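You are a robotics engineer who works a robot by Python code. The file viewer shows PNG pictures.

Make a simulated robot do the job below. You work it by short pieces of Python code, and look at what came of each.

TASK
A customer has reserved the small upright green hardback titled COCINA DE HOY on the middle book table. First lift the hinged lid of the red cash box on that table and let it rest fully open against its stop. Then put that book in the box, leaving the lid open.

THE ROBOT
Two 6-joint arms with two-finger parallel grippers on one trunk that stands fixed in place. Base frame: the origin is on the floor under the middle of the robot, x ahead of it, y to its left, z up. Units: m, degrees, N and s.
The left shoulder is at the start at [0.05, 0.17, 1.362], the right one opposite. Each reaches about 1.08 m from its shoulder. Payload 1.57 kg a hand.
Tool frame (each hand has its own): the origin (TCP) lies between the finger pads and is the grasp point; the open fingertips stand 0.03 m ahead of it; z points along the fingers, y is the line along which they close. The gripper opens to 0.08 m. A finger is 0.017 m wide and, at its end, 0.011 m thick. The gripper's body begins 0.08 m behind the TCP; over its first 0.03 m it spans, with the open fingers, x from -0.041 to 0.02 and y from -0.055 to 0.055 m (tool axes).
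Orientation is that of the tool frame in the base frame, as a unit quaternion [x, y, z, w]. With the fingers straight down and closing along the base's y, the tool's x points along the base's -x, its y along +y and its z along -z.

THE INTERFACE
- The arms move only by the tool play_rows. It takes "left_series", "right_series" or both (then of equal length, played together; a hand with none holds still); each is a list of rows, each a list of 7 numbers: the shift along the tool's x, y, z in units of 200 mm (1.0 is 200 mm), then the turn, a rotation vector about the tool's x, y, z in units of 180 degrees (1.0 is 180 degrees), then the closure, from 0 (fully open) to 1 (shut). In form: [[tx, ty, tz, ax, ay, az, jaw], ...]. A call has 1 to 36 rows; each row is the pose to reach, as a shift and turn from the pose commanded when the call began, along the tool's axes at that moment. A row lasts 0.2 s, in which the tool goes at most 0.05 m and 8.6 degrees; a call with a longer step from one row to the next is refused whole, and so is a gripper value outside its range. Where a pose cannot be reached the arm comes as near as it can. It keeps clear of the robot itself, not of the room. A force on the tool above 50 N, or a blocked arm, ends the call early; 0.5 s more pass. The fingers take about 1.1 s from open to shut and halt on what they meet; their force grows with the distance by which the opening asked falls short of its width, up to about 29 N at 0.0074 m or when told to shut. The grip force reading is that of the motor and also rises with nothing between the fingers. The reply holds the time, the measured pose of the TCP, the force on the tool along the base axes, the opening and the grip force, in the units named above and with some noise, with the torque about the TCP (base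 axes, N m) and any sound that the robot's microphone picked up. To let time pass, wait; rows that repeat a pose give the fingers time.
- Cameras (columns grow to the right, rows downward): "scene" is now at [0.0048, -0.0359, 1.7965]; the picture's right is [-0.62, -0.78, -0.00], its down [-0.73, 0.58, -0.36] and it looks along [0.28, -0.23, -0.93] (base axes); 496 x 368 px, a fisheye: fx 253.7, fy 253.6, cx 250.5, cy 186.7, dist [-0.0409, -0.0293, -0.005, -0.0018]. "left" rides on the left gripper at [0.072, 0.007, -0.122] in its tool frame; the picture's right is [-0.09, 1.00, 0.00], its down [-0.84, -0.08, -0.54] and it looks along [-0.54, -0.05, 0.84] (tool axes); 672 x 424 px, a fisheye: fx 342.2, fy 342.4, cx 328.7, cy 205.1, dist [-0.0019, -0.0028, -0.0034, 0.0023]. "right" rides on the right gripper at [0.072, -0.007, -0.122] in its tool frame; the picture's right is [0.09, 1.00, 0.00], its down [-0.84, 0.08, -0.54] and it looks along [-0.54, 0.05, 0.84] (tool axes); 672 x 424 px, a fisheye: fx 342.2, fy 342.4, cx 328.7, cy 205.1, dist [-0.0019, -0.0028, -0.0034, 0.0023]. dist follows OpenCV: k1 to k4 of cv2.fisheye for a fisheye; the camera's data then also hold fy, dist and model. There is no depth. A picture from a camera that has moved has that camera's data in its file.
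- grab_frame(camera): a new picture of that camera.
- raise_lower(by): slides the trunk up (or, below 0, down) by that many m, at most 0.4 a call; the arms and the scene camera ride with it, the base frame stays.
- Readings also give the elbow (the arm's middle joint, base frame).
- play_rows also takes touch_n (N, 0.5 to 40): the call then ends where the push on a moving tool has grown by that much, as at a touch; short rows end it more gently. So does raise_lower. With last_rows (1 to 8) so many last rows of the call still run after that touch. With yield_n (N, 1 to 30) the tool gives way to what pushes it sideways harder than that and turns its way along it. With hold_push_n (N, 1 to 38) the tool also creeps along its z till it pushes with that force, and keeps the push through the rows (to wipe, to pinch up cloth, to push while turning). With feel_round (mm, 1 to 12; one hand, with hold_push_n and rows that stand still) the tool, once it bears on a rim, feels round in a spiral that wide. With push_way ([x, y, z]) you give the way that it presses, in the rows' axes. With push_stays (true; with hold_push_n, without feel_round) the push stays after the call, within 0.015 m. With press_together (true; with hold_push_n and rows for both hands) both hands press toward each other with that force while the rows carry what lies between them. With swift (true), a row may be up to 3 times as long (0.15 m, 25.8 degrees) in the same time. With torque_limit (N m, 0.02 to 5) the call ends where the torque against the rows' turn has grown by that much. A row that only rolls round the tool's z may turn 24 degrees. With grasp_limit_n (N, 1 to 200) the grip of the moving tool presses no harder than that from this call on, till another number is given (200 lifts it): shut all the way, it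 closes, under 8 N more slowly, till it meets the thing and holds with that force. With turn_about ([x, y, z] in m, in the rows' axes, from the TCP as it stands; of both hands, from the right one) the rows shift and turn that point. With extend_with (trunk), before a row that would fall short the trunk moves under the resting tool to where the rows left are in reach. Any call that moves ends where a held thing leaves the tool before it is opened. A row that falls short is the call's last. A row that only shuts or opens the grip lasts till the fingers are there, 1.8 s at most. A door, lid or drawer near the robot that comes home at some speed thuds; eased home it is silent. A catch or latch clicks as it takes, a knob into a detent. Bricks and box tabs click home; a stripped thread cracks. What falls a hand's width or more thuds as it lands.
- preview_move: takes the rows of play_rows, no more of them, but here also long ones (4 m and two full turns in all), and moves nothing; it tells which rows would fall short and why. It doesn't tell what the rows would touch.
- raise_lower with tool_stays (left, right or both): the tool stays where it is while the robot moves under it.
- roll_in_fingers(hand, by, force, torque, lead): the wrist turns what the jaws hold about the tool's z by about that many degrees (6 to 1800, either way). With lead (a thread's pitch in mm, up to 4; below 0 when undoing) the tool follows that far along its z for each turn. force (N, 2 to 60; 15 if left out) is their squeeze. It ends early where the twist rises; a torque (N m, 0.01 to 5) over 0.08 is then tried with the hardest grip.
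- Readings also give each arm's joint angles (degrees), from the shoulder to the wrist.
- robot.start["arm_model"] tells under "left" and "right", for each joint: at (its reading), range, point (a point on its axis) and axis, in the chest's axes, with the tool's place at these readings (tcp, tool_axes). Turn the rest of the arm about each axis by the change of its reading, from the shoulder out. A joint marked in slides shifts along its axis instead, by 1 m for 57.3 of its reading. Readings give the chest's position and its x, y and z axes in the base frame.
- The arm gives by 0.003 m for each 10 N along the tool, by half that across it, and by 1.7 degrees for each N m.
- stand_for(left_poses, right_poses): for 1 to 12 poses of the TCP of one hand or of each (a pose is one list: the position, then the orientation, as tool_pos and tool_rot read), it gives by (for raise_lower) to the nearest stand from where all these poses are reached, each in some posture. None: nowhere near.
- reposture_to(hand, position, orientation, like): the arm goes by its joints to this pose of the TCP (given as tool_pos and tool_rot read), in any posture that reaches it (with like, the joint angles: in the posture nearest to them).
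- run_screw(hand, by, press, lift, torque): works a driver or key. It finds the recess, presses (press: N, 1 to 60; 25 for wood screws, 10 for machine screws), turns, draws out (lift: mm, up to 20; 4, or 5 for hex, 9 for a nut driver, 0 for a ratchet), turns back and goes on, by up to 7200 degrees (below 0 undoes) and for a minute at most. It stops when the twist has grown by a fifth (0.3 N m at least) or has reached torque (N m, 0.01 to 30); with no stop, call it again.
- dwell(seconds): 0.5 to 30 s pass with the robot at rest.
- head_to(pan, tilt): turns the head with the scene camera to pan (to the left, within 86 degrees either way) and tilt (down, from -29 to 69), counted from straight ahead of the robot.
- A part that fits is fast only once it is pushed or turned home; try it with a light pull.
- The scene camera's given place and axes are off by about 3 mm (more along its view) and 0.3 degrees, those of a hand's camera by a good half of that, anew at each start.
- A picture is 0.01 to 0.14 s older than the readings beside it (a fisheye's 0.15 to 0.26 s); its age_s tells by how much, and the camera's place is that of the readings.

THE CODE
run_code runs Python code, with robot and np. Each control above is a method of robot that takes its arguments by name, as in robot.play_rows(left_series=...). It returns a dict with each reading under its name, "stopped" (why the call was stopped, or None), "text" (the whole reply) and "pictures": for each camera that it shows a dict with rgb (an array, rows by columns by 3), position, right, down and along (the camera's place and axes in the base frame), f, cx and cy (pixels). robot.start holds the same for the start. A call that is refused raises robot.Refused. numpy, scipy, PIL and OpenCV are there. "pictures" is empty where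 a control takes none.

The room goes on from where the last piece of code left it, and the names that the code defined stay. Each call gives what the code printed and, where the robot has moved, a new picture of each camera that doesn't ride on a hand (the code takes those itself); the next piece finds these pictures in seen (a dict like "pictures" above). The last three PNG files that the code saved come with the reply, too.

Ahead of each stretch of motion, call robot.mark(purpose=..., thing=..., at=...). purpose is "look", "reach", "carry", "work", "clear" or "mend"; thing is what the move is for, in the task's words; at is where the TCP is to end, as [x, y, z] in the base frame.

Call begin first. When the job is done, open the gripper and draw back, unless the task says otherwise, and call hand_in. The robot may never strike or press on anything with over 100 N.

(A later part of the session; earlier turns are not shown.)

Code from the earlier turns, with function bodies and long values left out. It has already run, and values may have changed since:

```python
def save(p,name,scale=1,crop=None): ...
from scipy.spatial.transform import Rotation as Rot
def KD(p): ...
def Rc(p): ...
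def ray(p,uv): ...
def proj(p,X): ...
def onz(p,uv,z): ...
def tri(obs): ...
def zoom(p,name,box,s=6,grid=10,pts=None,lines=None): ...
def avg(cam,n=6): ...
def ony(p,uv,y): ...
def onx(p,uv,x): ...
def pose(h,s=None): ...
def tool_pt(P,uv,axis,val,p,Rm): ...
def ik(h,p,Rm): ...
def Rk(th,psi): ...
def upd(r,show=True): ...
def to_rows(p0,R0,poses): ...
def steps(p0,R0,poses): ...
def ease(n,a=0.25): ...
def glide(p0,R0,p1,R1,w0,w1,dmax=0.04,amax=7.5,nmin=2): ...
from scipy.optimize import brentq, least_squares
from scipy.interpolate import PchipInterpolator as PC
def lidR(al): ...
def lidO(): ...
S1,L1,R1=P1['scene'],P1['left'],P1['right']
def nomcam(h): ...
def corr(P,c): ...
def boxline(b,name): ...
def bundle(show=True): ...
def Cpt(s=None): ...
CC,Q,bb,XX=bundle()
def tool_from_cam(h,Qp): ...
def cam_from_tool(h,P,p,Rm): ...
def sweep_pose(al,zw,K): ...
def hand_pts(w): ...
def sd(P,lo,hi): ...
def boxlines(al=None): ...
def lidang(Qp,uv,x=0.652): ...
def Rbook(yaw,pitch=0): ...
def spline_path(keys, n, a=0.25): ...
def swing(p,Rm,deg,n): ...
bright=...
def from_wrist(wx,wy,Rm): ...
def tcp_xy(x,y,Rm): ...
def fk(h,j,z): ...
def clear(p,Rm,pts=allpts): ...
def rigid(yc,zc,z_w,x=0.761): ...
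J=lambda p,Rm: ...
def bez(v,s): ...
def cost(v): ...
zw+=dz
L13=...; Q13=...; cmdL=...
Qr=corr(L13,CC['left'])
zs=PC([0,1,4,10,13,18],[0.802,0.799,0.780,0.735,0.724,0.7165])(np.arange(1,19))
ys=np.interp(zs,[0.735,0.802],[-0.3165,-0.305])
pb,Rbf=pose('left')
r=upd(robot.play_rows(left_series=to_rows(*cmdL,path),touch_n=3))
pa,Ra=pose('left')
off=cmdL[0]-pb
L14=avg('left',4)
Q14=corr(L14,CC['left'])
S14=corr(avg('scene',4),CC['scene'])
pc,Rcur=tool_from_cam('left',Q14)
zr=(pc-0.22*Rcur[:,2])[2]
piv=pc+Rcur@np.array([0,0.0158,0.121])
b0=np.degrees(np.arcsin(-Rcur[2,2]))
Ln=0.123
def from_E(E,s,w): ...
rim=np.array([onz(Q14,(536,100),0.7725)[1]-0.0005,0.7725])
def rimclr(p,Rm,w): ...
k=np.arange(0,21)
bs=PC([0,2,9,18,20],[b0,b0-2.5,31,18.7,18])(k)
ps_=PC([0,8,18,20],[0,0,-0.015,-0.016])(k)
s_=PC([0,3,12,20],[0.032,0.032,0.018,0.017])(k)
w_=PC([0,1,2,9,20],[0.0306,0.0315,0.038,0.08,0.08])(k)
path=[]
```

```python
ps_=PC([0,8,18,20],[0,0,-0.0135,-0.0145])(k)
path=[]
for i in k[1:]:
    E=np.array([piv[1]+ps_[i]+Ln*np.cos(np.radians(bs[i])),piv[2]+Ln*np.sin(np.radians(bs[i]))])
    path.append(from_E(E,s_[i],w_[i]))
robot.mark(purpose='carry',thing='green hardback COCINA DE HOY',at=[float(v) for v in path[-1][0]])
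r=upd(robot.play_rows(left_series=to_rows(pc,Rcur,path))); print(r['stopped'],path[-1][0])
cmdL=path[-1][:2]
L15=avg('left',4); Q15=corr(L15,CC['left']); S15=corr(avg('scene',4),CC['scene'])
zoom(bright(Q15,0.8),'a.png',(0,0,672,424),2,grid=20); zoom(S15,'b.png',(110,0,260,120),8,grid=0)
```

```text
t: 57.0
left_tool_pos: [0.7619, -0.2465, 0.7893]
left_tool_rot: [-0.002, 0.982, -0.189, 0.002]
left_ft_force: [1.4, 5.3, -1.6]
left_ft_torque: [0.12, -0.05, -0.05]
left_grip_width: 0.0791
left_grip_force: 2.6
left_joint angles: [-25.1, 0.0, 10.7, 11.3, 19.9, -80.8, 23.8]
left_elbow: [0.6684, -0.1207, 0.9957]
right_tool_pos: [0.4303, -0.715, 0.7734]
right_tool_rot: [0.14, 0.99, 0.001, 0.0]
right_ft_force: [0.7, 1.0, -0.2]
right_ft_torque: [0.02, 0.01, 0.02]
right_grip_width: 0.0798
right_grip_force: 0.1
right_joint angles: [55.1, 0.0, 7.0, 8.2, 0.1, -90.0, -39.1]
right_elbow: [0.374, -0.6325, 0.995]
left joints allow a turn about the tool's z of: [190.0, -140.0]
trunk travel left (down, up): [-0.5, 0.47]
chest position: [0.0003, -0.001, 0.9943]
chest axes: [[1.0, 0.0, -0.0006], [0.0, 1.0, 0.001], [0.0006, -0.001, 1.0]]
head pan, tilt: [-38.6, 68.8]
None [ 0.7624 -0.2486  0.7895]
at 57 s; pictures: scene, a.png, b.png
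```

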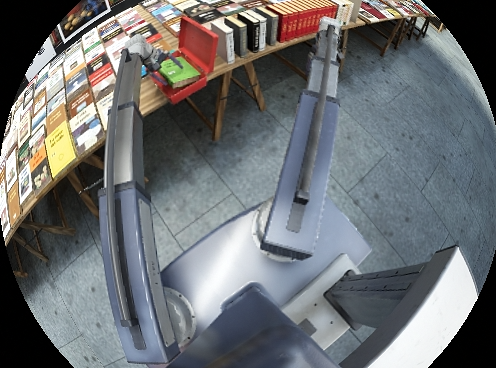

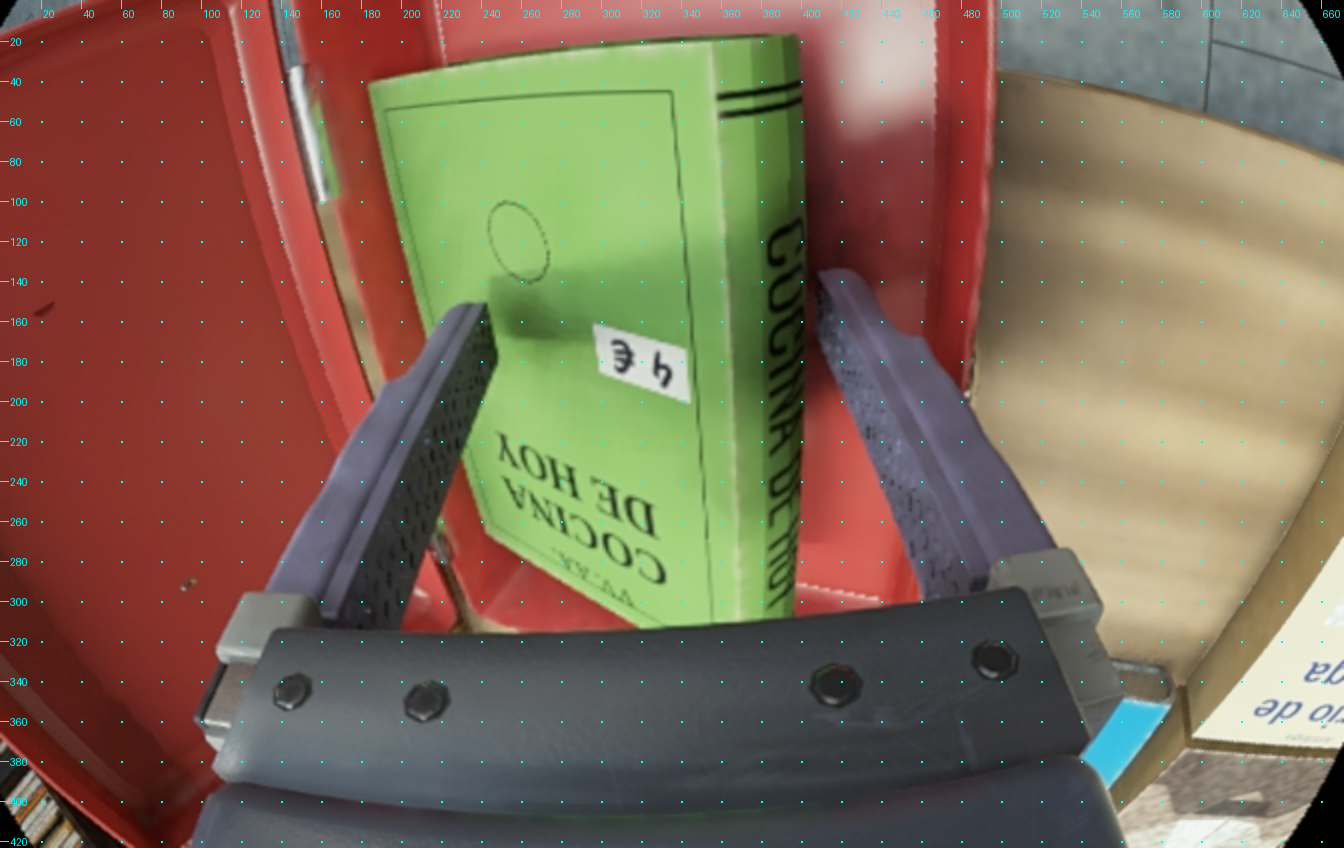

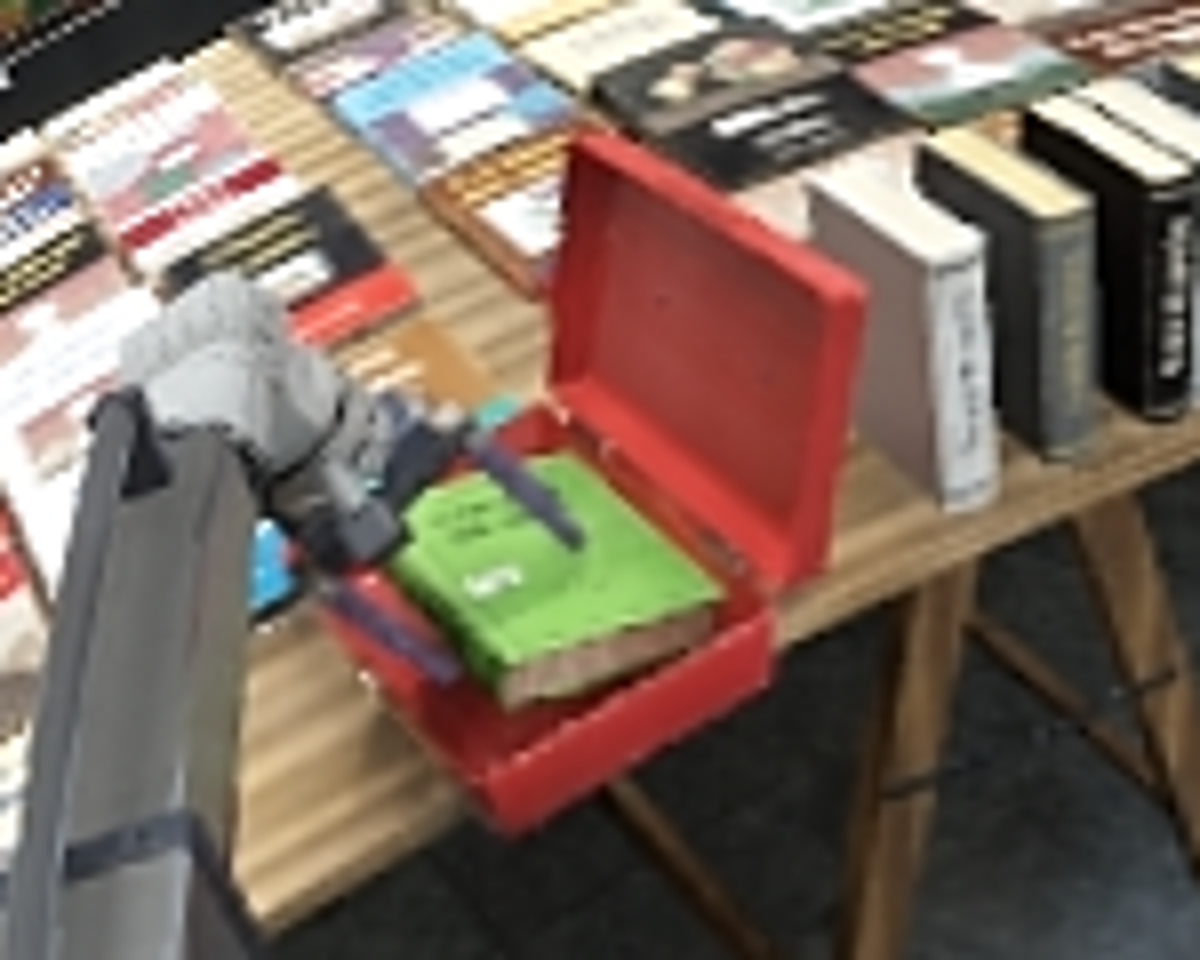

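```python
pc2,Rc2=tool_from_cam('left',Q15); print(pc2, 'tip',pc2+Rc2@np.array([0,0.04,0.03]))
print('fore top',tri([(Q15,(184,41)),(S15,(200,74))]),tri([(Q15,(243,267)),(S15,(181.5,56))]))
print('spine top',tri([(Q15,(356,20)),(S15,(173,83))]),onx(Q15,(356,20),0.697),'spine low',onx(Q15,(398,17),0.697),onx(Q15,(184,41),0.697))
print('front rim',[onz(Q15,uv,0.7725) for uv in [(496,20),(494,100),(488,150)]],'back rim',[onz(Q15,uv,0.7725) for uv in [(147,10),(178,140)]])
def from_T(T,w=0.08): return from_E(T,0,w)
T0=(cmdL[0]+cmdL[1]@np.array([0,0.0405,0.03]))[1:]; print(T0)
for T in [T0,(-0.217,0.747),(-0.211,0.753),(-0.208,0.762),(-0.205,0.773),(-0.198,0.79),(-0.17,0.83)]:
    q=from_T(np.array(T)); print(T,round(np.degrees(np.arcsin(-q[1][2,2])),1),round(rimclr(*q),4))
```

```text
[ 0.7624 -0.246   0.7907] tip [ 0.7622 -0.2201  0.7479]
fore top (array([ 0.6967, -0.3423,  0.753 ]), [array([ 0.7, -0.5]), array([ 0. , -0.1])]) (array([ 0.8778, -0.3516,  0.7432]), [array([ 0.6, -1.8]), array([-0.1, -0.3])])
spine top (array([ 0.6964, -0.2287,  0.7842]), [array([ 5. , -0.4]), array([ 0.4, -0.3])]) [ 0.697  -0.2344  0.7719] spine low [ 0.697  -0.2222  0.7509] [ 0.697  -0.3449  0.7509]
front rim [array([ 0.6955, -0.1827,  0.7725]), array([ 0.7254, -0.182 ,  0.7725]), array([ 0.746 , -0.1823,  0.7725])] back rim [array([ 0.6738, -0.3474,  0.7725]), array([ 0.7521, -0.3462,  0.7725])]
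[-0.2226  0.7463]
[-0.2226  0.7463] 67.6 0.027
(-0.217, 0.747) 66.9 0.0217
(-0.211, 0.753) 62.1 0.0161
(-0.208, 0.762) 56.5 0.0155
(-0.205, 0.773) 51.0 0.0179
(-0.198, 0.79) 44.0 0.0235
(-0.17, 0.83) 30.8 0.0432
at 57 s; pictures: none, as the robot has not moved
```

```python
kk=[0,3,7,10,12,14,17,20]
Ts=np.array([T0,(-0.217,0.747),(-0.2118,0.753),(-0.2098,0.762),(-0.2065,0.773),(-0.196,0.795),(-0.15,0.85),(-0.115,0.885)])
path=[from_T(T) for T in PC(kk+[21],np.vstack([Ts,Ts[-1]+[0.003,0.003]]))(np.arange(1,22))]
print(steps(*cmdL,path),[round(rimclr(*q),4) for q in path])
robot.mark(purpose='clear',thing='green hardback COCINA DE HOY',at=[float(v) for v in path[-1][0]])
r=upd(robot.play_rows(left_series=to_rows(*cmdL,path))); print(r['stopped'],path[-1][0])
cmdL=path[-1][:2]
L16=avg('left',4); Q16=corr(L16,CC['left']); S16=corr(avg('scene',4),CC['scene'])
zoom(bright(Q16,0.8),'a.png',(0,0,672,424),2,grid=0,lines=boxlines(105)); zoom(S16,'b.png',(110,0,280,120),7,grid=0); zoom(S1,'c.png',(110,0,280,120),7,grid=0)
```

```text
Traceback (most recent call last):
  File "code39", line 4, in <module>
    path=[from_T(T) for T in PC(kk+[21],np.vstack([Ts,Ts[-1]+[0.003,0.003]]))(np.arange(1,22))]
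          ~~~~~~^^^
  File "code38", line 6, in from_T
    def from_T(T,w=0.08): return from_E(T,0,w)
                                 ~~~~~~^^^^^^^
  File "code36", line 8, in from_E
    b=brentq(f,0.3,1.38); Rm=Rk(90-np.degrees(b),0)
ValueError: f(a) and f(b) must have different signs
at 57 s; pictures: none, as the robot has not moved
```

```python
Ts=np.array([T0,(-0.217,0.747),(-0.2118,0.753),(-0.2098,0.762),(-0.2065,0.773),(-0.196,0.795),(-0.145,0.845),(-0.10,0.872)])
path=[from_T(T) for T in PC(kk+[21],np.vstack([Ts,Ts[-1]+[0.004,0.002]]))(np.arange(1,22))]
print(steps(*cmdL,path),[float(round(rimclr(*q),4)) for q in path])
robot.mark(purpose='clear',thing='green hardback COCINA DE HOY',at=[float(v) for v in path[-1][0]])
r=upd(robot.play_rows(left_series=to_rows(*cmdL,path))); print(r['stopped'],path[-1][0])
cmdL=path[-1][:2]
L16=avg('left',4); Q16=corr(L16,CC['left']); S16=corr(avg('scene',4),CC['scene'])
zoom(bright(Q16,0.8),'a.png',(0,0,672,424),2,grid=0,lines=boxlines(105)); zoom(S16,'b.png',(110,0,280,120),7,grid=0); zoom(S1,'c.png',(110,0,280,120),7,grid=0)
```

```text
[np.float64(0.030464971775786807), np.float64(5.7433042206390725)] [0.0251, 0.0233, 0.0217, 0.0202, 0.0187, 0.0176, 0.0168, 0.0165, 0.0166, 0.017, 0.0177, 0.019, 0.0216, 0.0259, 0.0314, 0.0396, 0.0484, 0.0556, 0.0625, 0.067, 0.0686]
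t: 62.0
left_tool_pos: [0.7611, -0.0795, 0.9223]
left_tool_rot: [-0.002, 0.813, -0.582, 0.001]
left_ft_force: [-0.3, 0.1, -0.8]
left_ft_torque: [0.02, 0.04, 0.0]
left_grip_width: 0.0781
left_grip_force: 0.1
left_joint angles: [-3.4, 0.0, 8.6, 9.2, 71.2, -86.6, 1.1]
left_elbow: [0.6591, 0.1337, 0.9967]
right_tool_pos: [0.4304, -0.7148, 0.7736]
right_tool_rot: [0.14, 0.99, 0.001, 0.0]
right_ft_force: [0.6, -0.2, -0.3]
right_ft_torque: [-0.02, -0.03, 0.0]
right_grip_width: 0.0798
right_grip_force: 0.1
right_joint angles: [55.1, 0.0, 7.0, 8.2, 0.1, -90.0, -39.1]
right_elbow: [0.374, -0.6325, 0.995]
left joints allow a turn about the tool's z of: [170.0, -170.0]
trunk travel left (down, up): [-0.5, 0.47]
chest position: [0.0001, -0.001, 0.9943]
chest axes: [[1.0, 0.0, -0.0004], [0.0, 1.0, 0.0009], [0.0004, -0.0009, 1.0]]
head pan, tilt: [-38.6, 68.8]
None [ 0.7624 -0.0806  0.922 ]
at 62 s; pictures: scene, a.png, b.png, c.png
```

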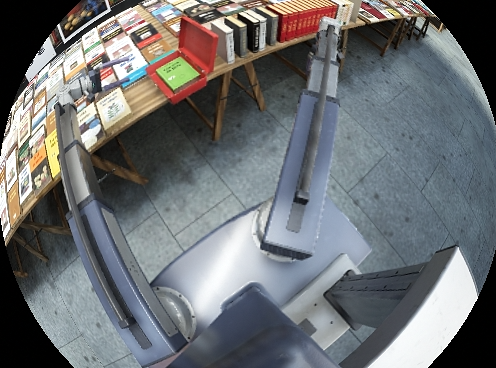

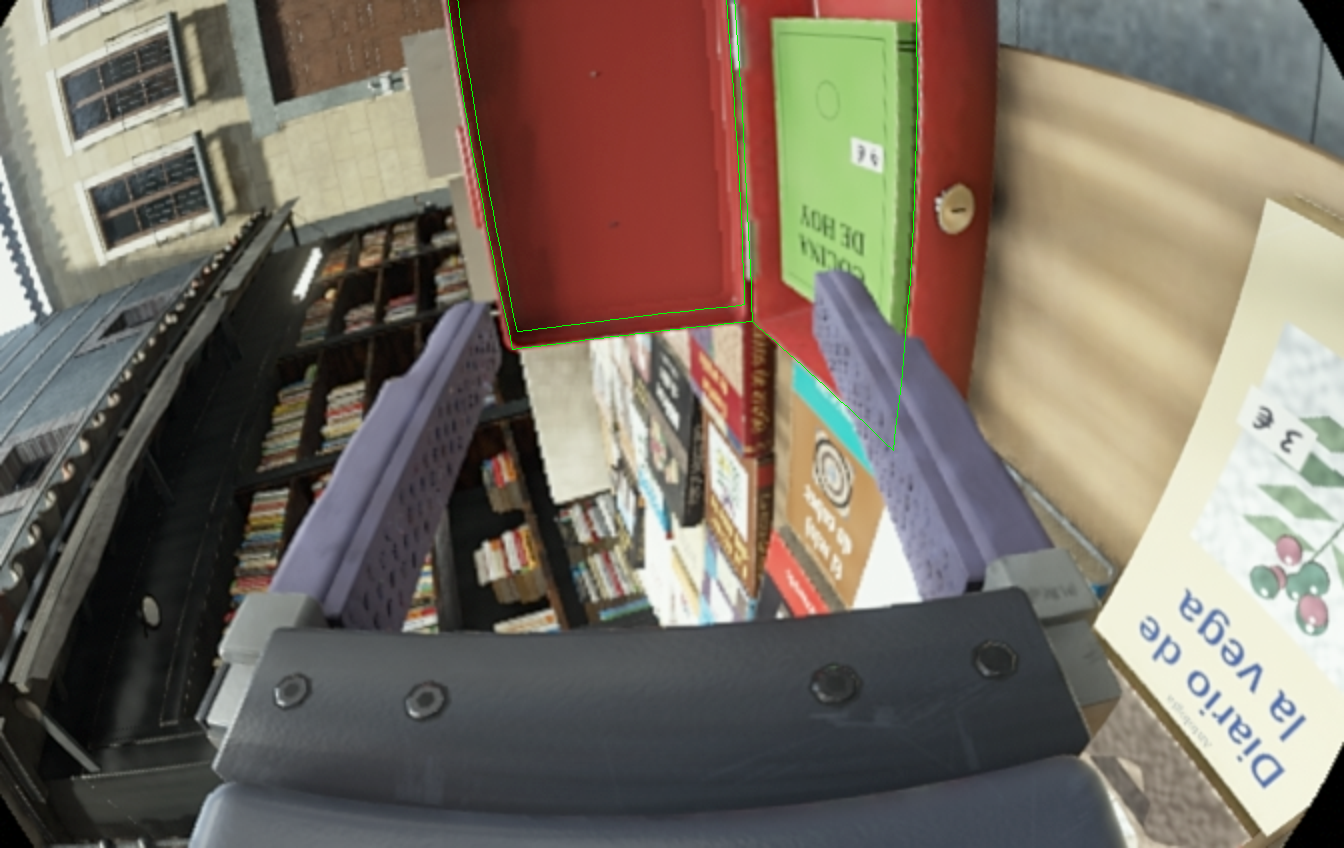

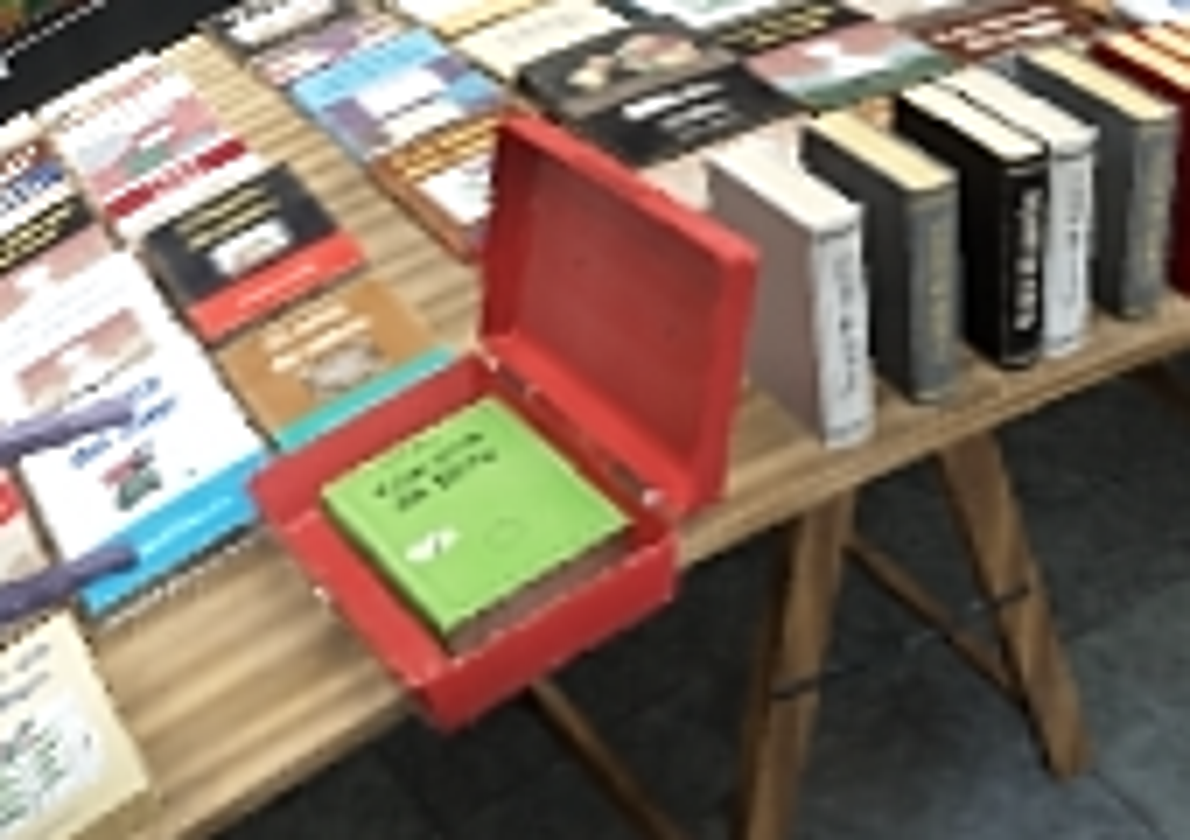

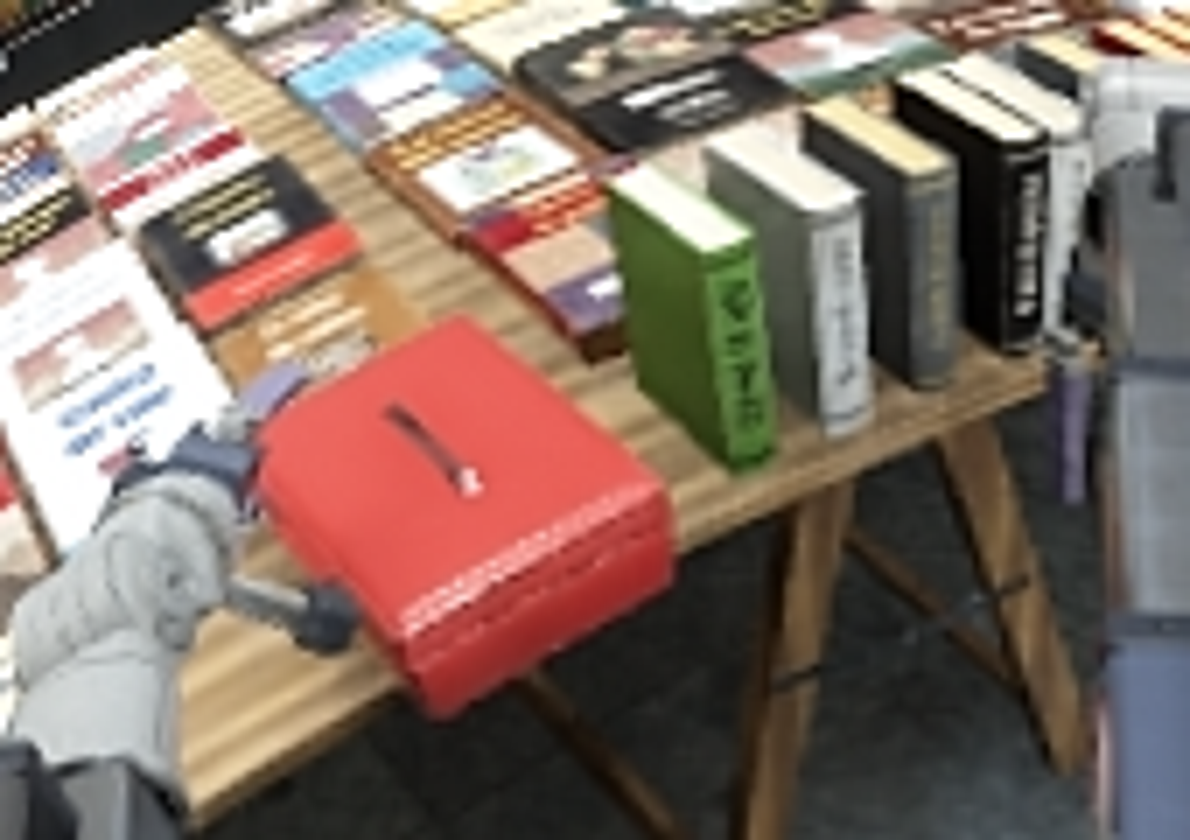

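Request:
hand_in()

```text
Handed in.
```

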